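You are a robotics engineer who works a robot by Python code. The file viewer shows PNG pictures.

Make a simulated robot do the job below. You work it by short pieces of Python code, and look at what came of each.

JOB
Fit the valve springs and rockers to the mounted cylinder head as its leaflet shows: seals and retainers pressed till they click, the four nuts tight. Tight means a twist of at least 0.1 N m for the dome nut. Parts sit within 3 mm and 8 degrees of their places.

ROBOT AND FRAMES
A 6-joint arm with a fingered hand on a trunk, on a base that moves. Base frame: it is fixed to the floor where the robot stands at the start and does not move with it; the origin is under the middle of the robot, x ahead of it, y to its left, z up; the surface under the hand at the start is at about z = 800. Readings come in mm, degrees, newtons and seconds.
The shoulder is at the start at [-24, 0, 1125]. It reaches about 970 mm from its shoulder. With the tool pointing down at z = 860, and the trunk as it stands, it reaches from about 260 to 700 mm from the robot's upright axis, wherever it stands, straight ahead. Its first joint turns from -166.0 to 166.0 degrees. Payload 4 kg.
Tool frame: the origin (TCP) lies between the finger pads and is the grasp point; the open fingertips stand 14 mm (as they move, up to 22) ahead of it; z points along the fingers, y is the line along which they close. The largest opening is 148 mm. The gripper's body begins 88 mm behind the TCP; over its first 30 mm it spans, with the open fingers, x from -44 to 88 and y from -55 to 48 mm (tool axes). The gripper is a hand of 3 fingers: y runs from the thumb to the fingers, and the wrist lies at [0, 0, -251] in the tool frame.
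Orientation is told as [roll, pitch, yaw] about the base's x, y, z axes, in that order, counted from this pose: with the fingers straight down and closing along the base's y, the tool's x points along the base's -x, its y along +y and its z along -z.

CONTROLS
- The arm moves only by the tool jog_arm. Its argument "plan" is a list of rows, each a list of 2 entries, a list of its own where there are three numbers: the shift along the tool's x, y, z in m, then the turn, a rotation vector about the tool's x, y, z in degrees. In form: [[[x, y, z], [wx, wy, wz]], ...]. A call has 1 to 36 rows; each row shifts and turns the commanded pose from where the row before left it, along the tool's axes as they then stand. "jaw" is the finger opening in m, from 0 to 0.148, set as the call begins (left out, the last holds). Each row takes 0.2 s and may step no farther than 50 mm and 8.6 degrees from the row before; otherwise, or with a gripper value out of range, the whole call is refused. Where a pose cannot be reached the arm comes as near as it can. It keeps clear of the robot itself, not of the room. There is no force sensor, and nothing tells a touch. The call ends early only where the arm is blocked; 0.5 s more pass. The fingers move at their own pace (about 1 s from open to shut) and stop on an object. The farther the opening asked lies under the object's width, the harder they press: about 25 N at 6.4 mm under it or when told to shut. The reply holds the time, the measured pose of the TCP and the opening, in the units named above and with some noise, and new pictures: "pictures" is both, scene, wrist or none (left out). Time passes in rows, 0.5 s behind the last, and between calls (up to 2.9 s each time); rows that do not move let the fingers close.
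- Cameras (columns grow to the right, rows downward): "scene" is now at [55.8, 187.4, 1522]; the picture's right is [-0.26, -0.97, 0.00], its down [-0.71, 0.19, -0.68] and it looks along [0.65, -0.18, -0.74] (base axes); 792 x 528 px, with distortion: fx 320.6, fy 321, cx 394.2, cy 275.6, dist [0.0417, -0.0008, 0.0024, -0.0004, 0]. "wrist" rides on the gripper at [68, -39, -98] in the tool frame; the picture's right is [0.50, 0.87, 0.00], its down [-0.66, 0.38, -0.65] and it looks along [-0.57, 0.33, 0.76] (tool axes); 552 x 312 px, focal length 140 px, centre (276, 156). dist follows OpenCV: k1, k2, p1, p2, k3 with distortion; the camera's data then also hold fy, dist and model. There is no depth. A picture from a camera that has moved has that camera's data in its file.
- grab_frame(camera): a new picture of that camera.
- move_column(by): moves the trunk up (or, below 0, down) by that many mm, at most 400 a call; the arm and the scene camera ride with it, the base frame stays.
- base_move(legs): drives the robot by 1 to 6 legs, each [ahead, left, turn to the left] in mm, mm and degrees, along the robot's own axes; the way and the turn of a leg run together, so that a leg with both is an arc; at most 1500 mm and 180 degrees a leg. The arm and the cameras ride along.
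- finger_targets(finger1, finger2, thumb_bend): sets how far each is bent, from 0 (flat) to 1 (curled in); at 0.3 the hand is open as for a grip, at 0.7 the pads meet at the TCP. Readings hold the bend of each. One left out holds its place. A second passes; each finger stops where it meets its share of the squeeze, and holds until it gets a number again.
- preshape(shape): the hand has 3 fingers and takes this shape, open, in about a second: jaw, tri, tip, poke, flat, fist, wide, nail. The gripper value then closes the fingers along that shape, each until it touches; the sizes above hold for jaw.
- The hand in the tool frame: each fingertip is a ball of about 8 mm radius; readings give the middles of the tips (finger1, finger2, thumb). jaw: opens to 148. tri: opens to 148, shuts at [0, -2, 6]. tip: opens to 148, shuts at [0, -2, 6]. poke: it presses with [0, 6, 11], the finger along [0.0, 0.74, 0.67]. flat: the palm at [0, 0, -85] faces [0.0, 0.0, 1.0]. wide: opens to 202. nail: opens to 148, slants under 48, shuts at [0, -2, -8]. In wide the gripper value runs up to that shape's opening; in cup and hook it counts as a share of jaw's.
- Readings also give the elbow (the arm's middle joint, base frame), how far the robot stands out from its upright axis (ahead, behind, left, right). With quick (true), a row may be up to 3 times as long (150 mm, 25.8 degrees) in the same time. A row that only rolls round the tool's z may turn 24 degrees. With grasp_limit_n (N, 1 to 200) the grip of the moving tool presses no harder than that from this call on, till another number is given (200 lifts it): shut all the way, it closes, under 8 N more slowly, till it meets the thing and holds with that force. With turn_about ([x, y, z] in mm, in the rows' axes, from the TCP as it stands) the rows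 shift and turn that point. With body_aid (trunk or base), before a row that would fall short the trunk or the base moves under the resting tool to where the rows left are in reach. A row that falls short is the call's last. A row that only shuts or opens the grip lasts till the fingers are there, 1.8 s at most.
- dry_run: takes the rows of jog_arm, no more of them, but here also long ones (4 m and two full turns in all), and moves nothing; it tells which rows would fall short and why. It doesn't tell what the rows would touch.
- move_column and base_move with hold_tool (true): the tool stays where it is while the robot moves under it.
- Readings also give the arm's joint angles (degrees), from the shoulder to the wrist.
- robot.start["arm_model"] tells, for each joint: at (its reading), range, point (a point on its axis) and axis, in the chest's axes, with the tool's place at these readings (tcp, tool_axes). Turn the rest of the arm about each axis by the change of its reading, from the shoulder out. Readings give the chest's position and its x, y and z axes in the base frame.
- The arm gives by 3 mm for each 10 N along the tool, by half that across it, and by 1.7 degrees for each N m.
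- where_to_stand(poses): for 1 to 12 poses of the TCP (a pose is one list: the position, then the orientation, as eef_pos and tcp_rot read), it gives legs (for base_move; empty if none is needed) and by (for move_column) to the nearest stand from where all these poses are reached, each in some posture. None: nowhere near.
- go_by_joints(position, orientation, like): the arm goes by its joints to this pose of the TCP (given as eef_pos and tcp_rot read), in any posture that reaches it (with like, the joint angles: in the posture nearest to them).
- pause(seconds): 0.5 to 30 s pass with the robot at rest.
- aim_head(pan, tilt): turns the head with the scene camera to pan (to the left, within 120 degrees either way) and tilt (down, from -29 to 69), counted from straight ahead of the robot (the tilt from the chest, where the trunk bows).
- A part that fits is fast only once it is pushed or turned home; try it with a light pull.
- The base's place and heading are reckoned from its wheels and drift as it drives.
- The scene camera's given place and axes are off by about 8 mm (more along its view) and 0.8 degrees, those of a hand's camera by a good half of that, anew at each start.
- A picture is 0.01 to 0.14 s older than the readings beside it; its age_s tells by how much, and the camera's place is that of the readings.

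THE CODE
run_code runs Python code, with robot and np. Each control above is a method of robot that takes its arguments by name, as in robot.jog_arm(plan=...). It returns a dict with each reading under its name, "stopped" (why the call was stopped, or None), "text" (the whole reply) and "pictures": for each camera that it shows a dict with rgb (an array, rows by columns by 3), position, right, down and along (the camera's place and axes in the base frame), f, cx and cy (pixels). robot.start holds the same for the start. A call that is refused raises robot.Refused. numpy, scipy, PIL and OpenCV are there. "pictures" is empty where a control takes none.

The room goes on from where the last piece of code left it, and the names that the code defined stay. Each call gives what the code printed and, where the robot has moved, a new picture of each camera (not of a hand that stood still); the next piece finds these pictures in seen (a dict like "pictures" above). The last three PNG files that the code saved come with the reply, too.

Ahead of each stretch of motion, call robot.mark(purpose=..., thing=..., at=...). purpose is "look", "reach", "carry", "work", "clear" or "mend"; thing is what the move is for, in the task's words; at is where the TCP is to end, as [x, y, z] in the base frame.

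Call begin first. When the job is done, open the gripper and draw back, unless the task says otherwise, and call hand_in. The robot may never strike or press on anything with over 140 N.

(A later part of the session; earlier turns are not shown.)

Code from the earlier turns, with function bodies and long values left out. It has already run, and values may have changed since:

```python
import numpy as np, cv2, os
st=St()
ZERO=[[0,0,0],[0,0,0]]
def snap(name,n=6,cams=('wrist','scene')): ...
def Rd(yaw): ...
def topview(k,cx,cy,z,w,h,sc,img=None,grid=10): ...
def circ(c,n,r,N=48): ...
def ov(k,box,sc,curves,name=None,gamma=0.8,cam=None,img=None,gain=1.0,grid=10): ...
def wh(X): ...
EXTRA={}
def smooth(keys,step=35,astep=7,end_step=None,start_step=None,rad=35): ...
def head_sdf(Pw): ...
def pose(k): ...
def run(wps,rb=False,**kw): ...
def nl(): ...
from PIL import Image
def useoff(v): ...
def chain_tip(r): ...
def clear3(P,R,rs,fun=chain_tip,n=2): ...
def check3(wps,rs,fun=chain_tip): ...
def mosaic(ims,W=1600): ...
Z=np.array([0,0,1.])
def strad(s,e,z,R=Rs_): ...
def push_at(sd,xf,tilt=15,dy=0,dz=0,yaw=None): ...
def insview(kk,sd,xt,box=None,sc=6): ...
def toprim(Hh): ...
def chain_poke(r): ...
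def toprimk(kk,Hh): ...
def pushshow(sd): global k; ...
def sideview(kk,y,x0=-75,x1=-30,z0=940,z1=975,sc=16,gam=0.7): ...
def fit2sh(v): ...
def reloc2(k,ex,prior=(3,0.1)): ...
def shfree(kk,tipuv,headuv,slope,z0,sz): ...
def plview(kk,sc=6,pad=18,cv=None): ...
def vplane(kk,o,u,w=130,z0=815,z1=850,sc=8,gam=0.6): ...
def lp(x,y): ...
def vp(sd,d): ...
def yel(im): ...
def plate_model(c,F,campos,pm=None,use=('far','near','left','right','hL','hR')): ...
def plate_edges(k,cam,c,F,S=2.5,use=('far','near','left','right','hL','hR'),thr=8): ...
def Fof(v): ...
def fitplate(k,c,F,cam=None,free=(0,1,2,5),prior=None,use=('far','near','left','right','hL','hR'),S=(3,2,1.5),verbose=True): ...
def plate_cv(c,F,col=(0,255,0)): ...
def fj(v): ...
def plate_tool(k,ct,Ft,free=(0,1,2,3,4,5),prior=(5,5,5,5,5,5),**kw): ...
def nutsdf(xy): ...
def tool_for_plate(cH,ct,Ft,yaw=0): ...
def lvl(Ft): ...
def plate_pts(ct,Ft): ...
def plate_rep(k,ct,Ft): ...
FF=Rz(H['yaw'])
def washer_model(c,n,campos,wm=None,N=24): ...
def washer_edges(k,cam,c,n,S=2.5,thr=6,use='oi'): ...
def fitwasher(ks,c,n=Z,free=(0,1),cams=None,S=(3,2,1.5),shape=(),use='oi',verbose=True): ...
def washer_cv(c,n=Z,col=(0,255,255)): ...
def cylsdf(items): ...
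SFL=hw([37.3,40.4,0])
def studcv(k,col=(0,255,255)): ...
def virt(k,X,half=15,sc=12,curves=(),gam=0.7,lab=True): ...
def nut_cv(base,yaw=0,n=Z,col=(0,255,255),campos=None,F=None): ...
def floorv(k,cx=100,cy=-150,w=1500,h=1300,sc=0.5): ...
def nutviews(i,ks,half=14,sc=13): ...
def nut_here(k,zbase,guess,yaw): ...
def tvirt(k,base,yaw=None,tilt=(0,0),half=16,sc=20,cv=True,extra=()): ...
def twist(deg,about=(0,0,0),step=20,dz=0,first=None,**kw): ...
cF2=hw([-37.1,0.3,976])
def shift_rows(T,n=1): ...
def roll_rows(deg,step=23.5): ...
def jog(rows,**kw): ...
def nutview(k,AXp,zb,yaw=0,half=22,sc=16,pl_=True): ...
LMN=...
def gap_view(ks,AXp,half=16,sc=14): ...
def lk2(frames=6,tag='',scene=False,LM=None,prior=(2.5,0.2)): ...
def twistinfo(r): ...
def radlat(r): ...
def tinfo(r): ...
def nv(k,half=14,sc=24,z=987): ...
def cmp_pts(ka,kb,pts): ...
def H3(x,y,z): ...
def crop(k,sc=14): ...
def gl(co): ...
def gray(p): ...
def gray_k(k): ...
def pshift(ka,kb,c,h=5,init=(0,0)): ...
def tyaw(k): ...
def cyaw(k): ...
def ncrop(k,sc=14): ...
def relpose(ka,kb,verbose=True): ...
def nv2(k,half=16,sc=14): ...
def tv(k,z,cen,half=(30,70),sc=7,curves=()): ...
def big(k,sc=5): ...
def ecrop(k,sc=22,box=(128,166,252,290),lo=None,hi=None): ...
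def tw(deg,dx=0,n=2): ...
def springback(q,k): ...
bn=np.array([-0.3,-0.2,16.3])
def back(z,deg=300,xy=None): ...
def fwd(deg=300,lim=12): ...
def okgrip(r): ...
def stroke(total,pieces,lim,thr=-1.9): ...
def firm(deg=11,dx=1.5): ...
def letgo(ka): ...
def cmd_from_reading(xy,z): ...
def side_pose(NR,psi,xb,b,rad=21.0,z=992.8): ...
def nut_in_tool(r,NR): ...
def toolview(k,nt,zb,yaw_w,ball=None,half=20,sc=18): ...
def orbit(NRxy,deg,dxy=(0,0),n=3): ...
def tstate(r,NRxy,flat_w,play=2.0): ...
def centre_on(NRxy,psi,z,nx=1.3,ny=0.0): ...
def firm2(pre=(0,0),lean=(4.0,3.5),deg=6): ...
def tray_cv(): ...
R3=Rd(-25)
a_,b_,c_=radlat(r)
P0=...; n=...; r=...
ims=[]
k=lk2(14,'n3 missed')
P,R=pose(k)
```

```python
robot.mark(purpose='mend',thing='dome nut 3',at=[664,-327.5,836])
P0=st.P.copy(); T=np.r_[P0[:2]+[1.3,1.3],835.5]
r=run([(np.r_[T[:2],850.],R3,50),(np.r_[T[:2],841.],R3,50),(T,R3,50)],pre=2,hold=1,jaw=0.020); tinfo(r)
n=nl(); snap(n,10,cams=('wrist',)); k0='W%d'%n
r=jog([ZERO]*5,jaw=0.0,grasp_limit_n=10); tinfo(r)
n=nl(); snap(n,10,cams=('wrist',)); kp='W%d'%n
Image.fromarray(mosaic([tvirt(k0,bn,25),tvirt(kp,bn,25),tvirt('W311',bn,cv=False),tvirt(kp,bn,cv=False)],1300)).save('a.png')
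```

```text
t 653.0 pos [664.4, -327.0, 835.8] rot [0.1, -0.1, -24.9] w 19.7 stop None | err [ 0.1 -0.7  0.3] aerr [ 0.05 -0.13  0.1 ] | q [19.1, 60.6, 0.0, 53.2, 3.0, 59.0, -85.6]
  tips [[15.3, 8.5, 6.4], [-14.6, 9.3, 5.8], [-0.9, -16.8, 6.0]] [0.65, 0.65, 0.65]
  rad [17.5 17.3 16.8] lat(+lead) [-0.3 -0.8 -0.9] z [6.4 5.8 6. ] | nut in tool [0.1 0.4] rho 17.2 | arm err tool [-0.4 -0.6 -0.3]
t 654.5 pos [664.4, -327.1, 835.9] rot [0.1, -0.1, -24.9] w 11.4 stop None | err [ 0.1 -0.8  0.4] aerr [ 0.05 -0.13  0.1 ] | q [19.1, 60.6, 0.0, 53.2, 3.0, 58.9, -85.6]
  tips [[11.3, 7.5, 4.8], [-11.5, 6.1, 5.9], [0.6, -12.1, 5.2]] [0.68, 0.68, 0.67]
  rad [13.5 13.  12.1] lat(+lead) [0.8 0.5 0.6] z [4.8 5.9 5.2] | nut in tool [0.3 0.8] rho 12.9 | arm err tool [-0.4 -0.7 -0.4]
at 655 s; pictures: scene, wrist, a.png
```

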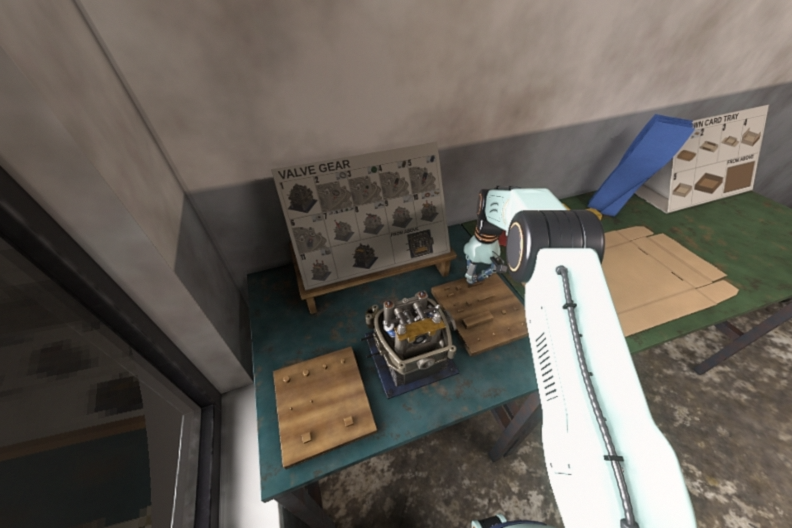

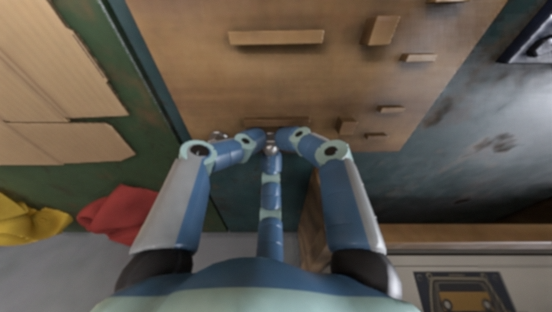

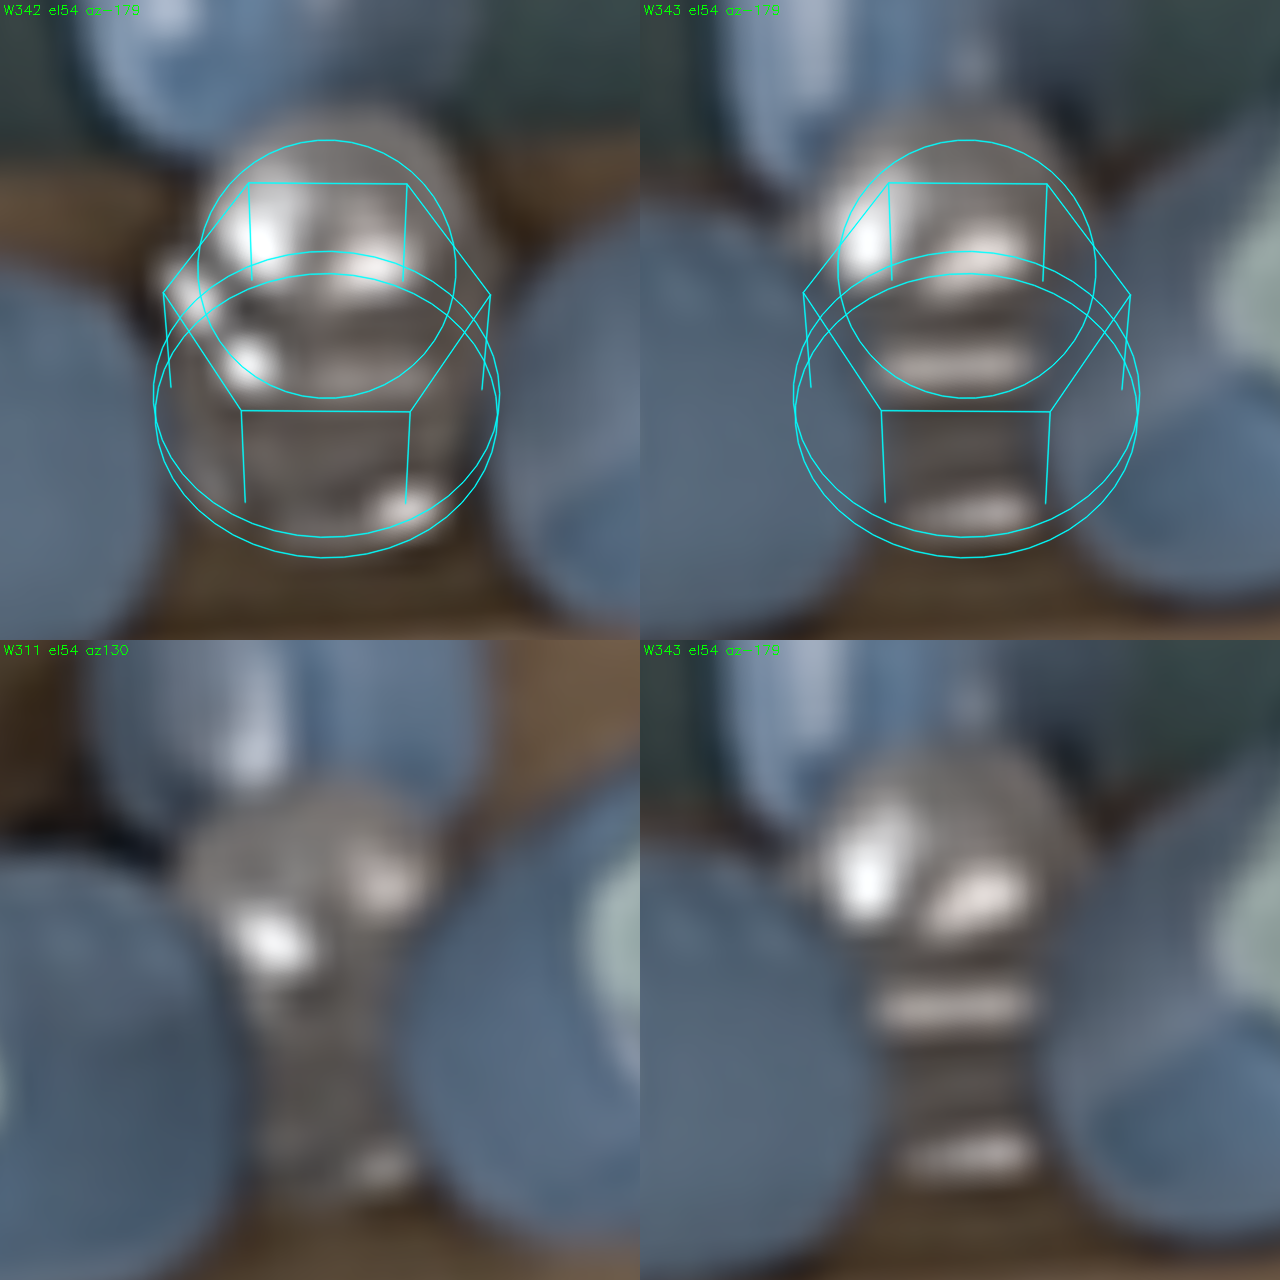

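```python
robot.mark(purpose='carry',thing='dome nut 3',at=[float(x) for x in SFL+[0,0,997]])
P0=st.P.copy(); r=run([(P0+[0,0,z],R3,50) for z in (0.5,1.0,1.5,2.0,2.7,3.7,5.5,9)]); tinfo(r)
n=nl(); snap(n,10,cams=('wrist',)); k=kn3='W%d'%n
Image.fromarray(mosaic([tvirt(k,bn,25),tvirt(k,bn,cv=False)],1300)).save('a.png')
```

```text
t 656.5 pos [664.8, -328.3, 844.9] rot [0.1, -0.1, -24.9] w 11.4 stop None | err [ 0.5 -2.   0.4] aerr [ 0.05 -0.13  0.1 ] | q [19.1, 59.7, 0.0, 53.4, 3.0, 59.6, -85.5]
  tips [[11.3, 7.5, 4.8], [-11.5, 6.1, 5.9], [-0.4, -12.9, 5.5]] [0.68, 0.68, 0.67]
  rad [13.5 13.  12.9] lat(+lead) [ 0.8  0.5 -0.4] z [4.8 5.9 5.5] | nut in tool [0.3 0.3] rho 13.2 | arm err tool [-1.3 -1.6 -0.4]
at 656 s; pictures: scene, wrist, a.png
```

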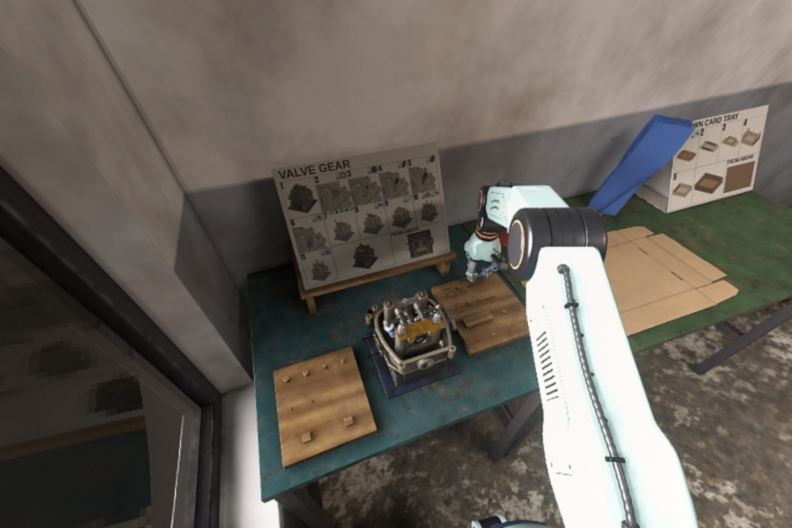

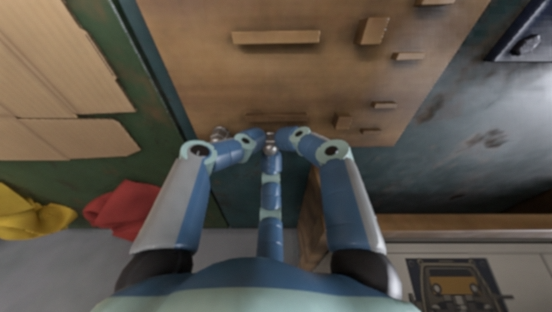

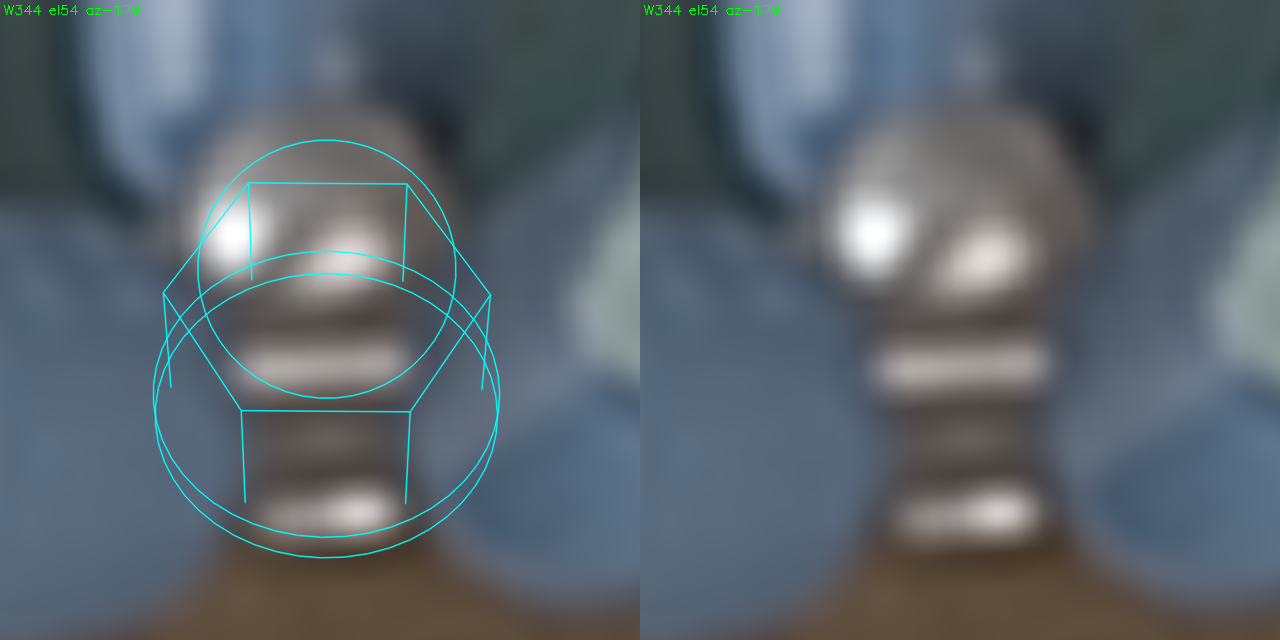

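```python
bn=np.array([-0.3,0.2,14.9]); AX=AX3=H3(37.4,40.0,0)
Rs=Rd(80); useoff([1.3,-0.8,2.7])
T=AX+[0,0,988]-Rs@bn; print(T)
P0=st.P.copy()
keys=[(P0+[0,0,25],None),(np.array([635,-290,940.]),None),(np.array([570,-185,1032.]),None),(T+[5,-22,26],None),(T+[0,0,8],Rs),(T,Rs)]
wps=smooth(keys,30,8.0,end_step=5,start_step=10,rad=60)
check3(wps[:-1],(13,)*3); print(clear3(T-[0,0,11],Rs,(21,)*3,chain_tip,4))
print([round(min(float(v[0]) for v in head_sdf((w[0]+w[1]@bn)[None]).values()),0) for w in wps])
print('sweep',min(clear3(AX+[0,0,992.5],Rd(y),(21.5,)*3,chain_tip,1)[0] for y in range(-240,80,10)))
robot.mark(purpose='carry',thing='dome nut 3',at=[float(x) for x in T-[0,0,8]])
r=run(wps,hold=1,grasp_limit_n=12); tinfo(r)
k=lk2(10,'n3 over stud',LM=LMN); P,R=pose(k); print('nut base H',wh((P+R@bn)[None]))
Image.fromarray(mosaic([tvirt(k,bn,25,half=20,sc=18,extra=studcv(k,(0,255,0))),tvirt(k,bn,cv=False,half=20,sc=18)])).save('a.png')
Image.fromarray(ov(k,(150,20,420,230),5.5,plate_cv(cF2,FF)+studcv(k),grid=10,gamma=0.7)).save('b.png')
```

```text
[ 525.82  -26.   1002.9 ]
rows 17 min clear (14.1, 'stud', 'f1l2') at row 16
[(7.7, 'tower', 'f0l2'), (8.1, 'wall', 'f0l2'), (8.6, 'stud', 'f1l2'), (13.7, 'boss', 'f0l2')]
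[21.0, 39.0, 60.0, 67.0, 79.0, 96.0, 114.0, 107.0, 99.0, 78.0, 59.0, 40.0, 35.0, 42.0, 32.0, 19.0, 11.0, 6.0]
sweep (6.7, 'wall', 'f0l2')
t 660.4 pos [526.1, -24.7, 1002.6] rot [-0.5, -0.1, 80.0] w 11.3 stop None | err [ 0.28  1.3  -0.3 ] aerr [ 0.01 -0.51 -0.  ] | q [-9.7, 20.8, 0.0, 99.6, -1.7, 51.7, -159.3]
  tips [[11.3, 7.5, 4.8], [-11.5, 6.1, 5.9], [-0.2, -12.0, 5.0]] [0.68, 0.68, 0.67]
  rad [13.5 13.  12. ] lat(+lead) [ 0.8  0.5 -0.2] z [4.8 5.9 5. ] | nut in tool [0.3 0.9] rho 12.9 | arm err tool [-1.3 -0.   0.3]
  loc W345 [ 0.54 -0.78  1.09  0.1   0.03 -0.05] n {'table': 21, 'leaf': 27} med 0.14 sd [0.61 0.58 0.43]
  true [ 527.76  -25.37 1005.02] true-cmd [1.94 0.64 2.12] raw [ 3.24 -0.16  4.82]
  TCP H [  39.5    40.13 1005.02] n3 over stud
nut base H [[ 39.48  40.5  990.12]]
at 660 s; pictures: scene, wrist, a.png, b.png
```

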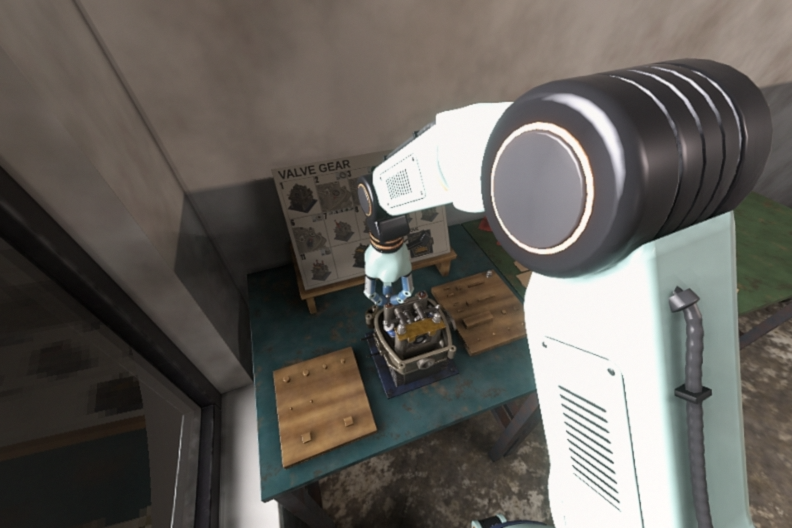

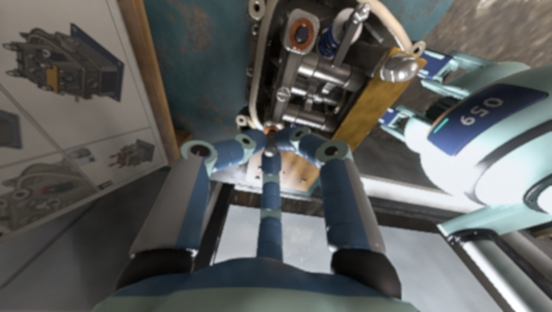

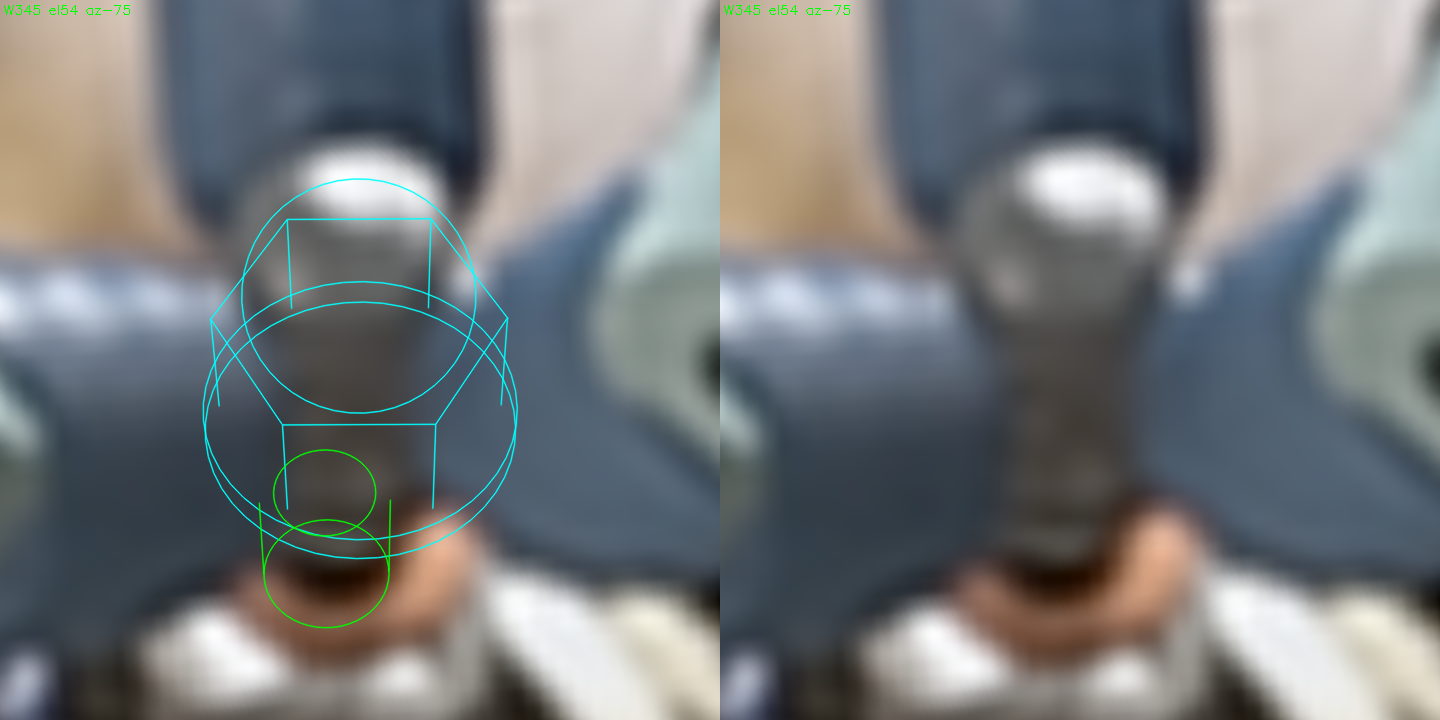

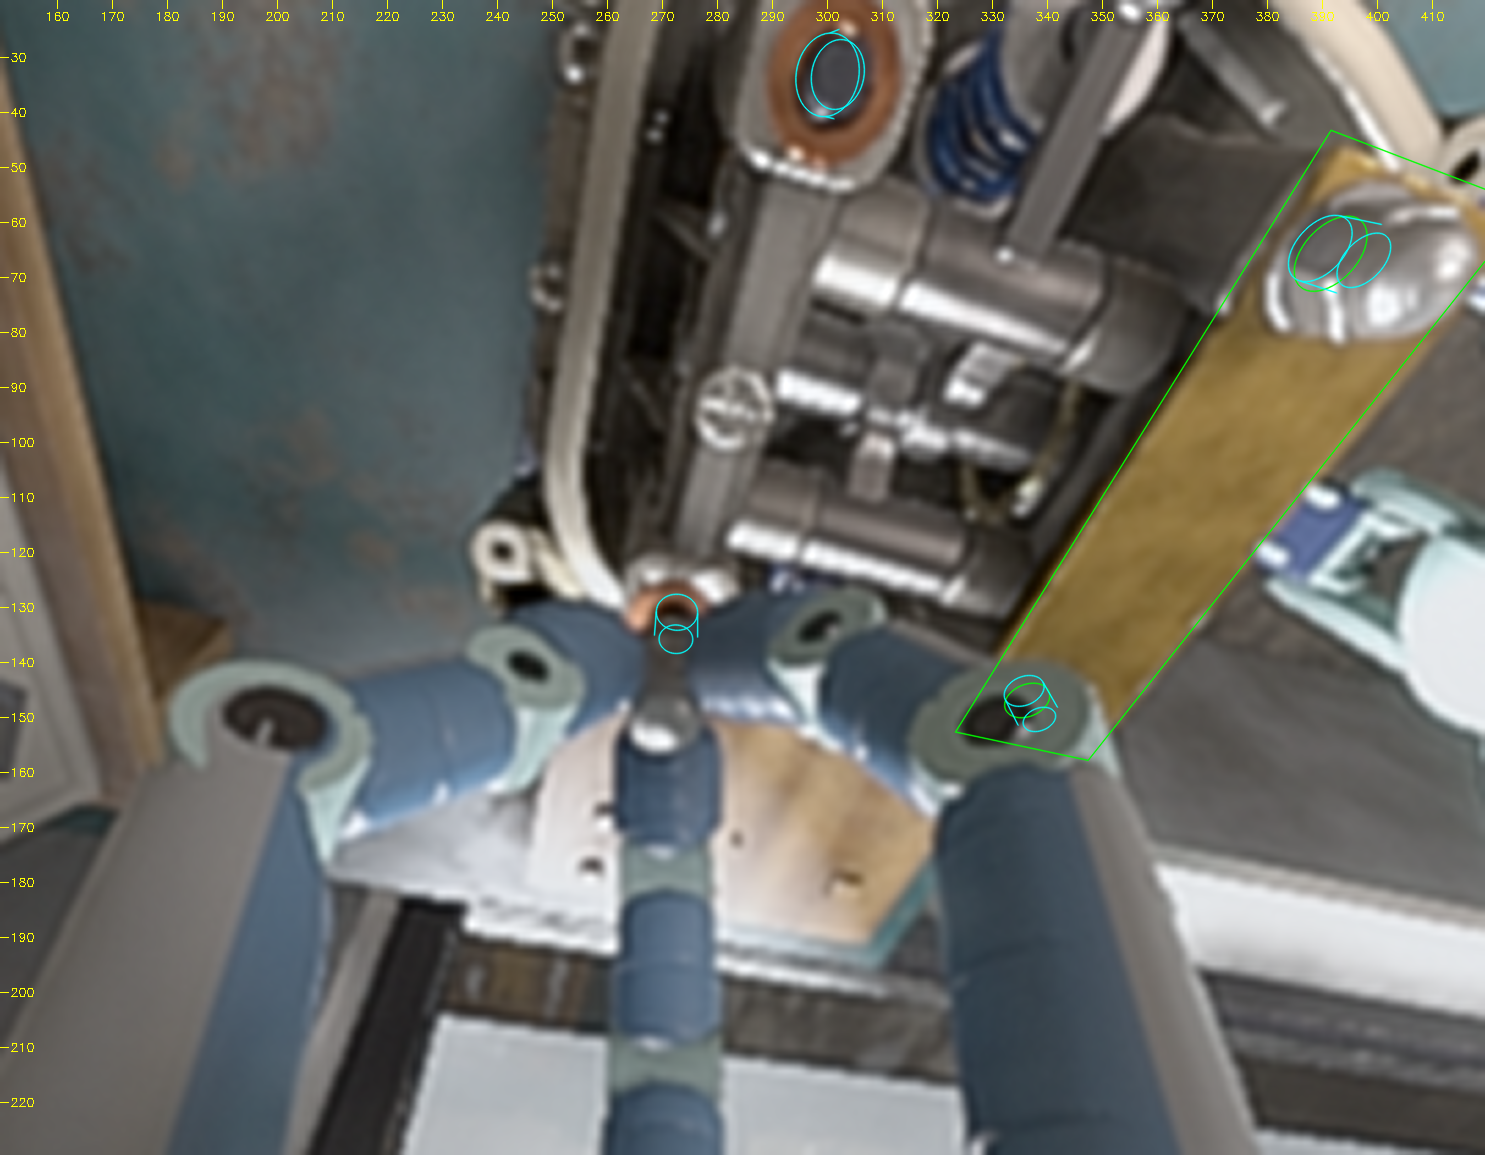

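```python
P0=st.P.copy(); d=np.array([-1.2,-0.3,0])
r=run([(P0+d+[0,0,-3.5],Rs,50),(P0+d+[0,0,-7],Rs,50),(P0+d+[0,0,-9.8],Rs,50)],hold=1); tinfo(r)
k0=lk2(8,'n3 on stud',LM=LMN); P,R=pose(k0); print('nut base H',wh((P+R@bn)[None]))
a_,b_,c_=radlat(r)
if a_.mean()>11.3:
    robot.mark(purpose='work',thing='dome nut 3',at=[float(x) for x in st.P])
    r=jog(roll_rows(160,18)); tinfo(r)
    k=lk2(8,'n3 160',LM=LMN); P,R=pose(k); print('nut base H',wh((P+R@bn)[None]))
    Image.fromarray(mosaic([tvirt(kk,bn,25,half=20,sc=18,extra=studcv(kk,(0,255,0))) for kk in (k0,k)])).save('a.png')
```

```text
t 661.5 pos [524.4, -24.8, 995.8] rot [-0.6, -0.2, 79.9] w 11.3 stop None | err [-0.22  1.5   2.7 ] aerr [ 0.09 -0.63 -0.1 ] | q [-9.6, 21.2, 0.0, 100.7, -1.7, 50.1, -159.2]
  tips [[11.1, 5.7, 5.9], [-9.6, 4.6, 5.2], [-0.3, -12.8, 5.0]] [0.68, 0.69, 0.67]
  rad [12.5 10.6 12.8] lat(+lead) [-0.6  0.8 -0.3] z [5.9 5.2 5. ] | nut in tool [ 1.1 -0.9] rho 12.0 | arm err tool [-1.4  0.5 -2.7]
  loc W346 [-0.62 -0.46  0.34  0.13 -0.    0.02] n {'table': 18, 'leaf': 24} med 0.13 sd [0.63 0.58 0.43]
  true [526.11 -26.1  996.28] true-cmd [1.49 0.21 3.18] raw [ 2.79 -0.59  5.88]
  TCP H [ 37.8   39.54 996.28] n3 on stud
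nut base H [[ 37.83  39.92 981.38]]
t 664.0 pos [525.9, -27.1, 995.4] rot [0.5, -0.1, -79.8] w 12.2 stop None | err [ 1.28 -0.8   2.3 ] aerr [-0.01 -0.51  0.2 ] | q [-9.5, 21.3, 0.0, 100.4, -1.7, 50.3, 0.4]
  tips [[10.1, 7.2, 5.3], [-9.9, 6.6, 4.7], [-0.4, -11.7, 5.5]] [0.68, 0.68, 0.67]
  rad [12.3 11.9 11.7] lat(+lead) [ 1.2 -0.8 -0.4] z [5.3 4.7 5.5] | nut in tool [0.3 0.3] rho 12.0 | arm err tool [-1.   1.1 -2.3]
  loc W347 [ 0.89 -1.01 -0.42  0.07  0.29 -0.15] n {'rim': 3, 'table': 55, 'leaf': 26} med 0.17 sd [0.34 0.26 0.29]
  true [524.58 -26.04 995.08] true-cmd [-0.05  0.27  1.98] raw [ 1.25 -0.53  4.68]
  TCP H [ 36.27  39.73 995.08] n3 160
nut base H [[ 36.52  39.46 980.18]]
at 664 s; pictures: scene, wrist, a.png
```

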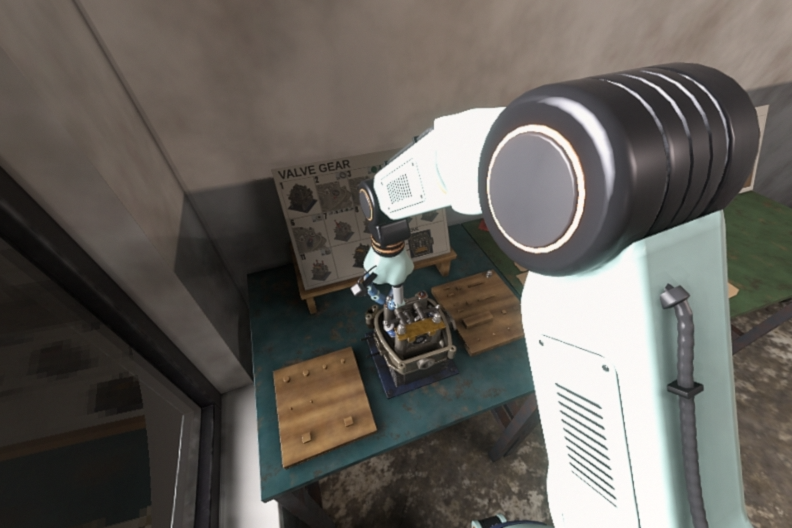

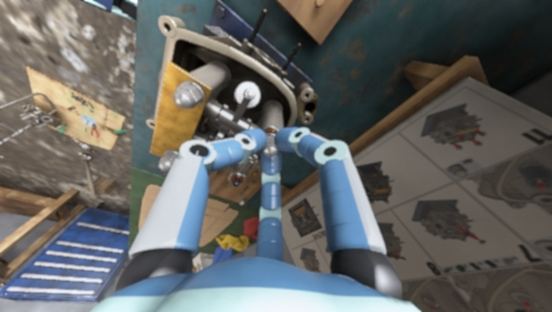

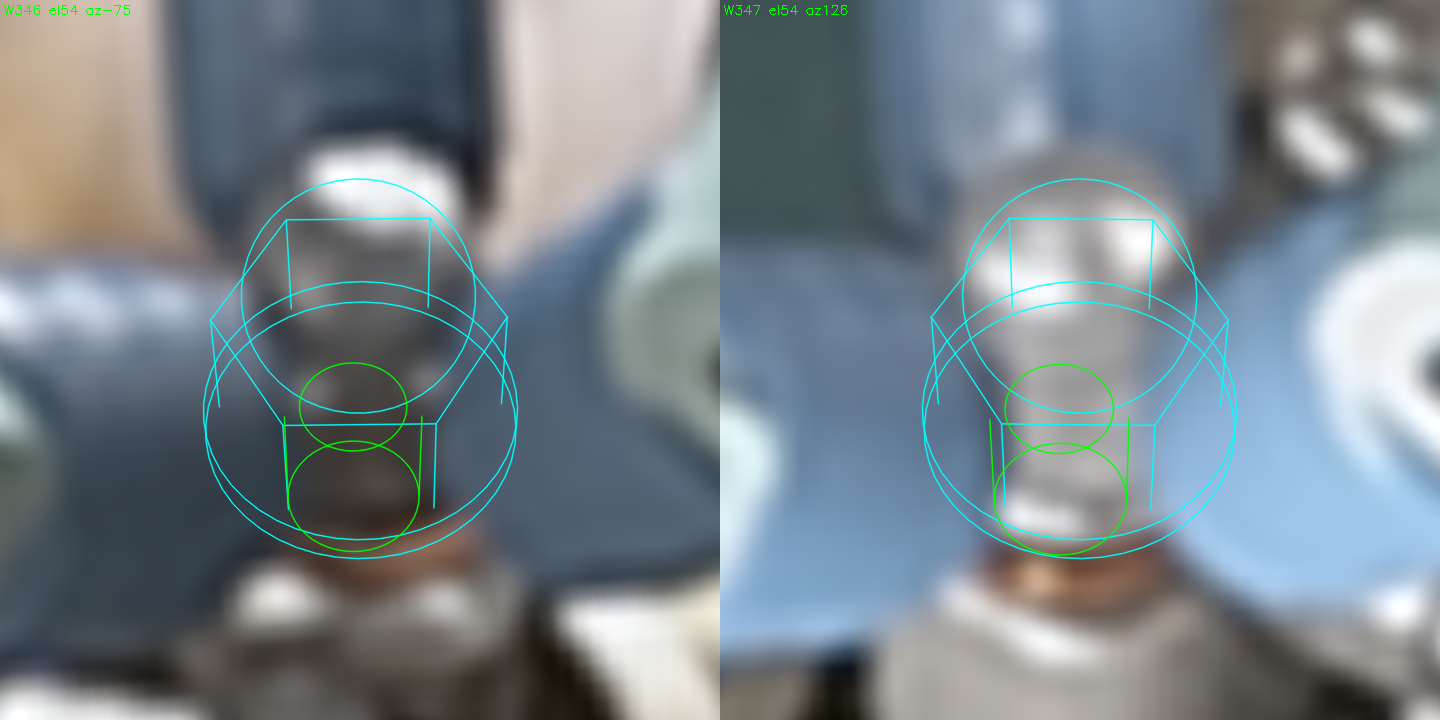

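```python
r=jog(shift_rows(st.P+[0,0,-0.7])+roll_rows(162,21)+[ZERO]); tinfo(r)
n=nl(); snap(n,8,cams=('wrist',)); ka='W%d'%n
P0=st.P.copy()
r=jog(shift_rows(P0+[0,0,7.0],2)+[ZERO]); tinfo(r)
n=nl(); snap(n,8,cams=('wrist',)); kb='W%d'%n
q=relpose(ka,kb)
Image.fromarray(np.vstack([np.hstack([ncrop(ka),ncrop(kb)])])).save('a.png')
```

```text
t 666.3 pos [525.1, -25.0, 994.4] rot [-0.2, 0.2, 118.3] w 11.5 stop None | err [0.48 1.3  2.  ] aerr [-0.08 -0.27  0.3 ] | q [-9.7, 21.4, 0.0, 100.5, -1.8, 50.4, 162.5]
  tips [[12.2, 5.6, 4.3], [-9.7, 6.2, 4.6], [-0.4, -12.7, 4.2]] [0.68, 0.69, 0.67]
  rad [13.4 11.5 12.7] lat(+lead) [-1.3 -0.5 -0.4] z [4.3 4.6 4.2] | nut in tool [ 1.1 -0.2] rho 12.6 | arm err tool [-0.9 -1.  -2. ]
t 667.0 pos [525.3, -25.7, 995.8] rot [0.0, 0.1, 118.2] w 11.5 stop None | err [ 0.68  0.6  -3.6 ] aerr [-0.09 -0.05  0.2 ] | q [-9.7, 21.3, 0.0, 100.4, -1.8, 50.9, 162.5]
  tips [[10.3, 5.7, 4.7], [-9.4, 5.5, 5.0], [0.0, -13.2, 6.3]] [0.68, 0.69, 0.67]
  rad [11.8 10.9 13.2] lat(+lead) [-0.2 -0.1 -0. ] z [4.7 5.  6.3] | nut in tool [ 0.5 -1.2] rho 12.0 | arm err tool [-0.2 -0.9  3.6]
W348 -> W349 n 208 rot [-0.02  0.25  0.05] sd [0.01 0.01 0.01] cam shift [ 0.43 -0.1   1.62] med 0.091
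at 667 s; pictures: scene, wrist, a.png
```

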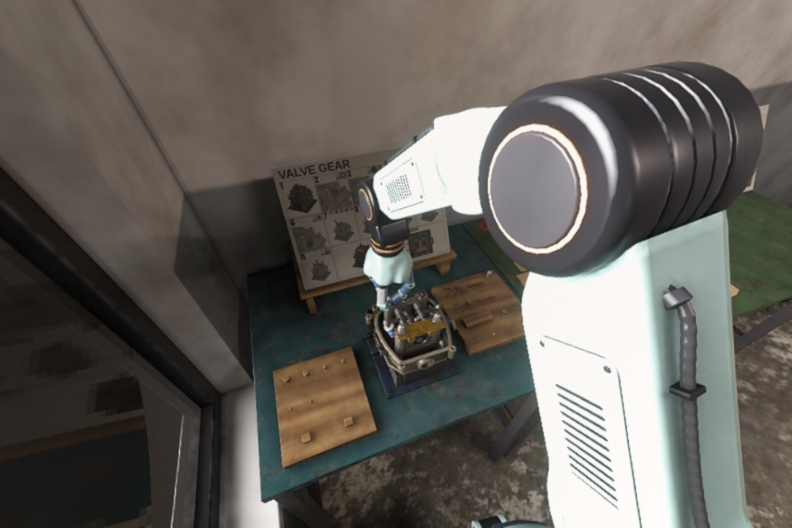

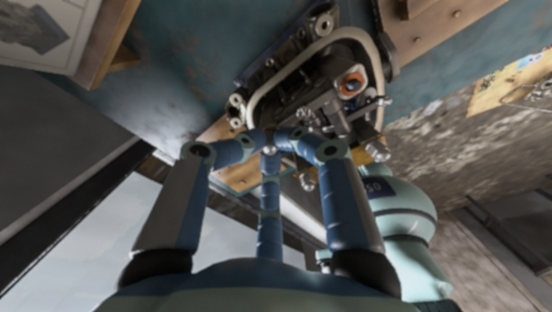

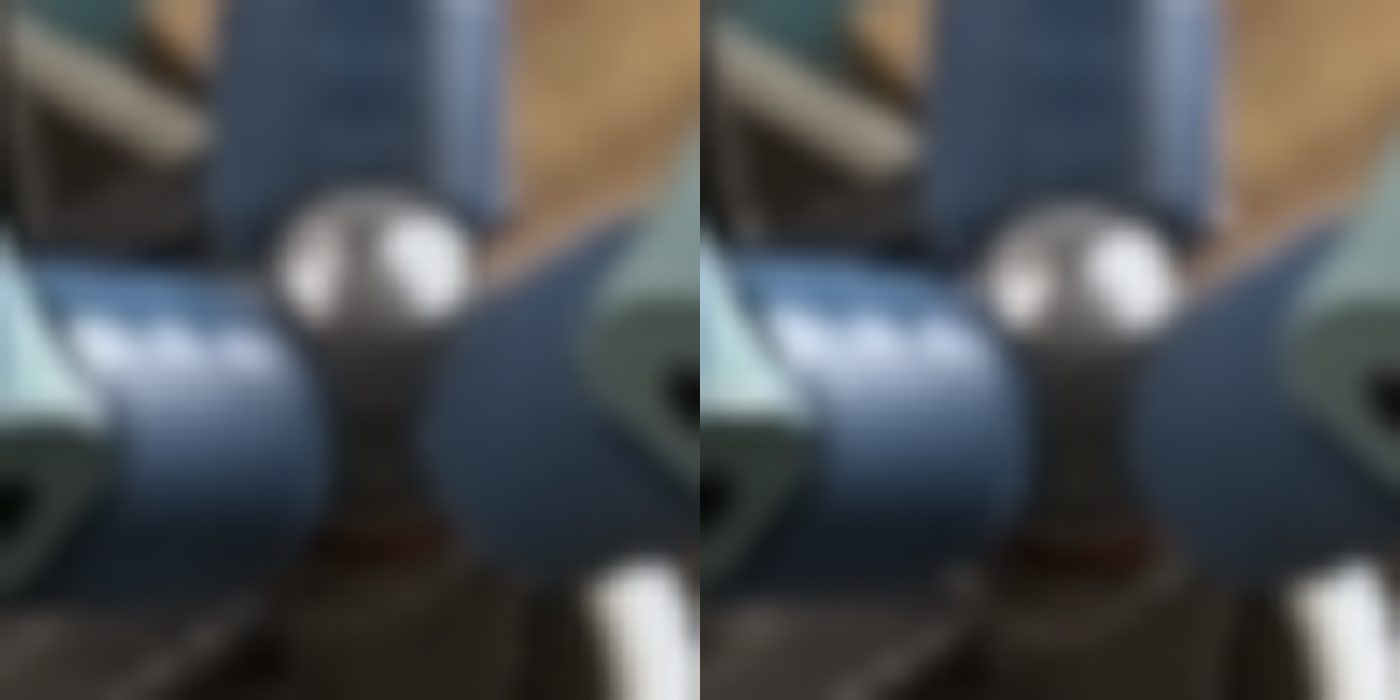

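```python
robot.mark(purpose='work',thing='dome nut 3',at=[float(x) for x in AX+[0,0,992]])
def fwd(deg=300,lim=12):
    r=jog([ZERO]*3+roll_rows(deg),jaw=0.0,grasp_limit_n=lim); tinfo(r); return r
r=back(995.3)
k0=lk2(8,'n3 open',LM=LMN)
r=fwd()
if okgrip(r):
    r=back(994.3); r=fwd()
    if okgrip(r):
        r=back(993.3); k1=lk2(8,'n3 open',LM=LMN); done=stroke(300,[185,115],12)
k=lk2(8,'n3 after stroke 4',LM=LMN)
Image.fromarray(np.vstack([nutview(k0,AX,980.5,28,pl_=False),nutview(k1,AX,978.4,28,pl_=False)])).save('a.png')
```

```text
t 671.1 pos [525.7, -25.3, 995.7] rot [-0.3, 0.0, 58.5] w 27.5 stop None | err [0.02 0.37 0.4 ] aerr [-0.16 -0.26  0.5 ] | q [-9.7, 21.4, 0.0, 100.2, -1.8, 50.8, -137.6]
  tips [[17.7, 9.6, 6.5], [-17.2, 9.9, 5.9], [-0.8, -20.8, 4.9]] [0.63, 0.63, 0.62]
  loc W350 [ 0.32 -1.94 -0.31  0.33 -0.02 -0.47] n {'rim': 1, 'table': 7, 'leaf': 19} med 0.15 sd [0.59 0.69 0.49]
  true [526.19 -27.53 996.11] true-cmd [ 0.51 -1.85  0.81] raw [ 1.81 -2.65  3.51]
  TCP H [ 37.75  38.11 996.11] n3 open
t 675.6 pos [526.0, -25.7, 995.0] rot [-0.2, 0.4, 118.0] w 7.8 stop None | err [ 0.32 -0.03 -0.3 ] aerr [-0.26 -0.36  0.  ] | q [-9.8, 21.5, 0.0, 100.3, -2.1, 50.5, 163.1]
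  tips [[11.5, 6.1, 6.1], [-9.8, 6.0, 6.1], [-0.3, -11.9, 5.0]] [0.67, 0.68, 0.67]
  rad [13.  11.5 11.9] lat(+lead) [-0.5 -0.3 -0.3] z [6.1 6.1 5. ] | nut in tool [0.9 0.2] rho 12.2 | arm err tool [ 0.2 -0.3  0.3]
t 679.7 pos [525.5, -25.3, 995.2] rot [-0.1, 0.0, 58.6] w 26.7 stop None | err [-0.18  0.37  0.9 ] aerr [-0.05 -0.09  0.6 ] | q [-9.6, 21.5, 0.0, 100.2, -1.7, 50.7, -137.9]
  tips [[18.9, 10.5, 6.5], [-18.2, 10.9, 6.5], [-0.8, -22.4, 5.4]] [0.63, 0.63, 0.63]
t 684.6 pos [524.6, -25.0, 992.8] rot [-0.1, 0.2, 117.8] w 8.5 stop None | err [-1.08  0.67 -1.5 ] aerr [-0.13 -0.18 -0.2 ] | q [-9.7, 21.6, 0.0, 100.4, -2.0, 50.4, 163.2]
  tips [[10.6, 6.2, 5.8], [-10.0, 5.9, 5.4], [0.2, -12.4, 6.0]] [0.67, 0.69, 0.68]
  rad [12.3 11.6 12.4] lat(+lead) [ 0.1 -0.1  0.2] z [5.8 5.4 6. ] | nut in tool [ 0.4 -0.3] rho 12.1 | arm err tool [-1.1  0.6  1.5]
t 688.9 pos [524.6, -24.7, 993.0] rot [-0.2, 0.0, 58.3] w 26.1 stop None | err [-1.08  0.97 -0.3 ] aerr [-0.11 -0.17  0.3 ] | q [-9.6, 21.6, 0.0, 100.3, -1.7, 50.5, -137.6]
  tips [[19.2, 11.2, 5.8], [-19.2, 10.6, 5.5], [0.7, -20.8, 6.5]] [0.63, 0.63, 0.63]
  loc W351 [-0.64 -1.04 -0.06  0.11 -0.1  -0.24] n {'rim': 1, 'table': 7, 'leaf': 19} med 0.15 sd [0.43 0.44 0.5 ]
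  true [525.96 -26.15 993.82] true-cmd [ 0.29 -0.48  0.52] raw [ 1.59 -1.28  3.22]
  TCP H [ 37.64  39.5  993.82] n3 open
t 692.3 pos [525.7, -24.9, 992.9] rot [0.1, 0.0, -127.1] w 10.0 stop None | err [ 0.02  0.77 -0.4 ] aerr [-0.06 -0.08 -0.1 ] | q [-9.7, 21.7, 0.0, 100.3, -1.9, 50.4, 47.9]
  tips [[10.8, 7.1, 6.0], [-11.8, 7.3, 6.0], [0.0, -12.6, 5.8]] [0.68, 0.68, 0.67]
  rad [12.9 13.9 12.6] lat(+lead) [ 0.7 -0.4 -0. ] z [6.  6.  5.8] | nut in tool [-0.6  0.5] rho 13.1 | arm err tool [ 0.6 -0.4  0.4]
t 693.9 pos [525.4, -24.8, 992.6] rot [-0.3, 0.0, 118.0] w 10.1 stop None | err [-0.28  0.87 -0.7 ] aerr [ 0.14 -0.26 -0.  ] | q [-9.6, 21.7, 0.0, 100.5, -1.6, 50.1, 162.6]
  tips [[11.0, 6.1, 6.0], [-9.9, 6.3, 4.5], [0.0, -12.6, 5.8]] [0.67, 0.68, 0.67]
  rad [12.6 11.7 12.6] lat(+lead) [-0.2 -0.5 -0. ] z [6.  4.5 5.8] | nut in tool [ 0.5 -0.3] rho 12.3 | arm err tool [-0.9 -0.2  0.7]
  loc W352 [ 0.46  0.37 -0.42 -0.07 -0.01  0.19] n {'rim': 2, 'table': 33} med 0.26 sd [0.54 0.54 0.39]
  true [526.41 -25.55 992.25] true-cmd [ 0.73  0.12 -1.05] raw [ 2.03 -0.68  1.65]
  TCP H [ 38.14  40.06 992.25] n3 after stroke 4
at 694 s; pictures: scene, wrist, a.png
```

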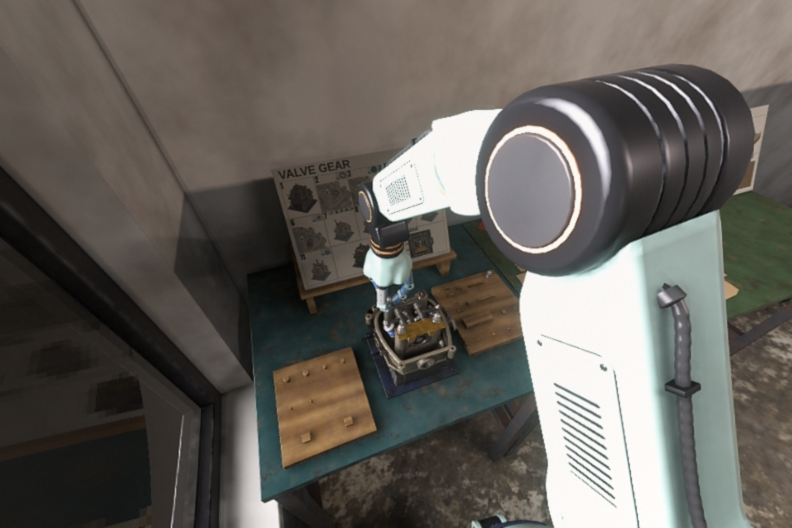

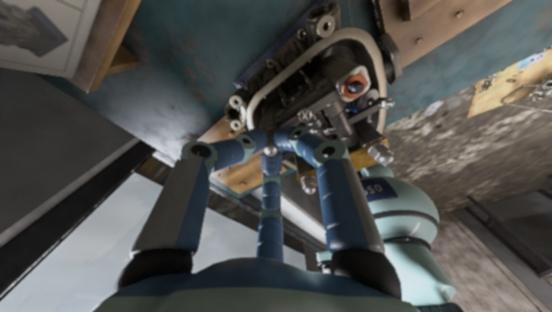

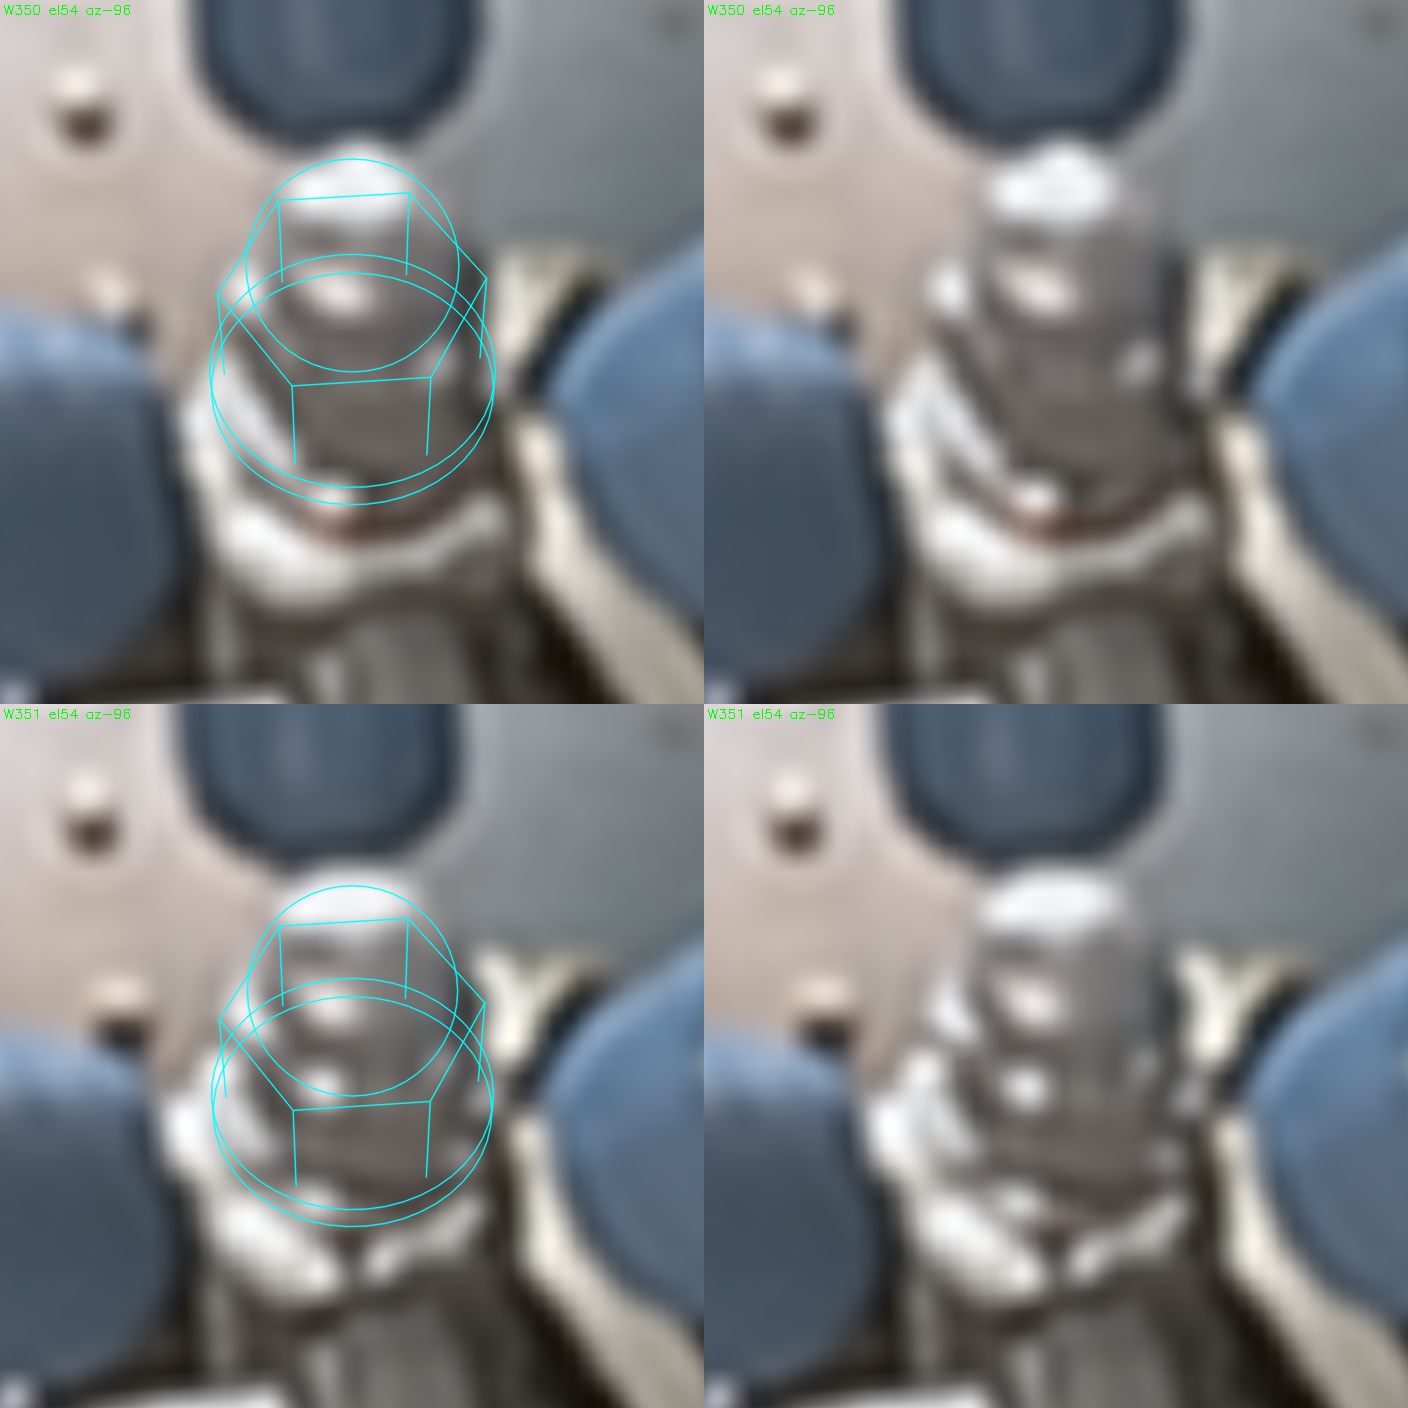

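```python
r=back(992.2)
done=stroke(302,[150,70,45,37],14)
k=lk2(8,'n3 stroke 5',LM=LMN)
Image.fromarray(nutview(k,AX,976.6,28,pl_=False)).save('b.png')
```

```text
t 698.1 pos [525.5, -25.7, 992.7] rot [-0.1, 0.1, 58.5] w 26.9 stop None | err [-0.18 -0.03  0.5 ] aerr [-0.14 -0.03  0.5 ] | q [-9.6, 21.8, 0.0, 100.3, -1.8, 50.5, -137.8]
  tips [[19.4, 11.5, 6.2], [-18.5, 11.0, 5.9], [-0.1, -20.9, 5.9]] [0.63, 0.63, 0.63]
t 701.2 pos [525.4, -25.1, 990.7] rot [0.1, -0.1, -92.0] w 11.1 stop None | err [-0.28  0.57 -1.5 ] aerr [-0.1 -0.1  0. ] | q [-9.7, 21.8, 0.0, 100.3, -2.1, 50.2, 13.1]
  tips [[10.5, 6.3, 5.5], [-10.4, 5.8, 6.2], [-0.3, -12.9, 4.8]] [0.68, 0.68, 0.67]
  rad [12.2 11.9 12.9] lat(+lead) [ 0.2  0.2 -0.3] z [5.5 6.2 4.8] | nut in tool [ 0.2 -0.5] rho 12.4 | arm err tool [ 0.6 -0.3  1.5]
t 702.3 pos [525.6, -26.5, 991.0] rot [0.1, 0.0, -162.0] w 11.2 stop None | err [-0.08 -0.83 -1.2 ] aerr [-0.1  -0.03 -0.  ] | q [-9.5, 21.9, 0.0, 100.2, -1.8, 50.3, 82.6]
  tips [[10.5, 6.3, 5.5], [-9.9, 6.2, 5.0], [0.4, -12.5, 5.6]] [0.68, 0.68, 0.67]
  rad [12.2 11.7 12.5] lat(+lead) [ 0.2 -0.4  0.4] z [5.5 5.  5.6] | nut in tool [ 0.3 -0.4] rho 12.1 | arm err tool [-0.3  0.8  1.2]
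t 703.0 pos [524.0, -25.4, 989.6] rot [0.2, 0.3, 153.4] w 11.4 stop None | err [-1.68  0.27 -2.6 ] aerr [-0.31 -0.18  0.4 ] | q [-9.7, 21.8, 0.0, 100.6, -2.1, 50.0, 127.8]
  tips [[13.2, 4.9, 6.6], [-7.7, 7.7, 5.2], [0.4, -12.5, 5.6]] [0.67, 0.69, 0.67]
  rad [13.9 10.5 12.5] lat(+lead) [-2.4 -2.8  0.4] z [6.6 5.2 5.6] | nut in tool [ 1.9 -0.2] rho 12.4 | arm err tool [-1.6  0.5  2.6]
  -> stop after 265
  loc W353 [-0.34 -1.19  0.86  0.18  0.08  0.16] n {'rim': 3, 'table': 26} med 0.37 sd [0.7  0.66 0.93]
  true [525.3  -24.93 991.45] true-cmd [-0.38  0.75 -0.75] raw [ 0.92 -0.05  1.95]
  TCP H [ 37.09  40.77 991.45] n3 stroke 5
at 703 s; pictures: scene, wrist, b.png
```

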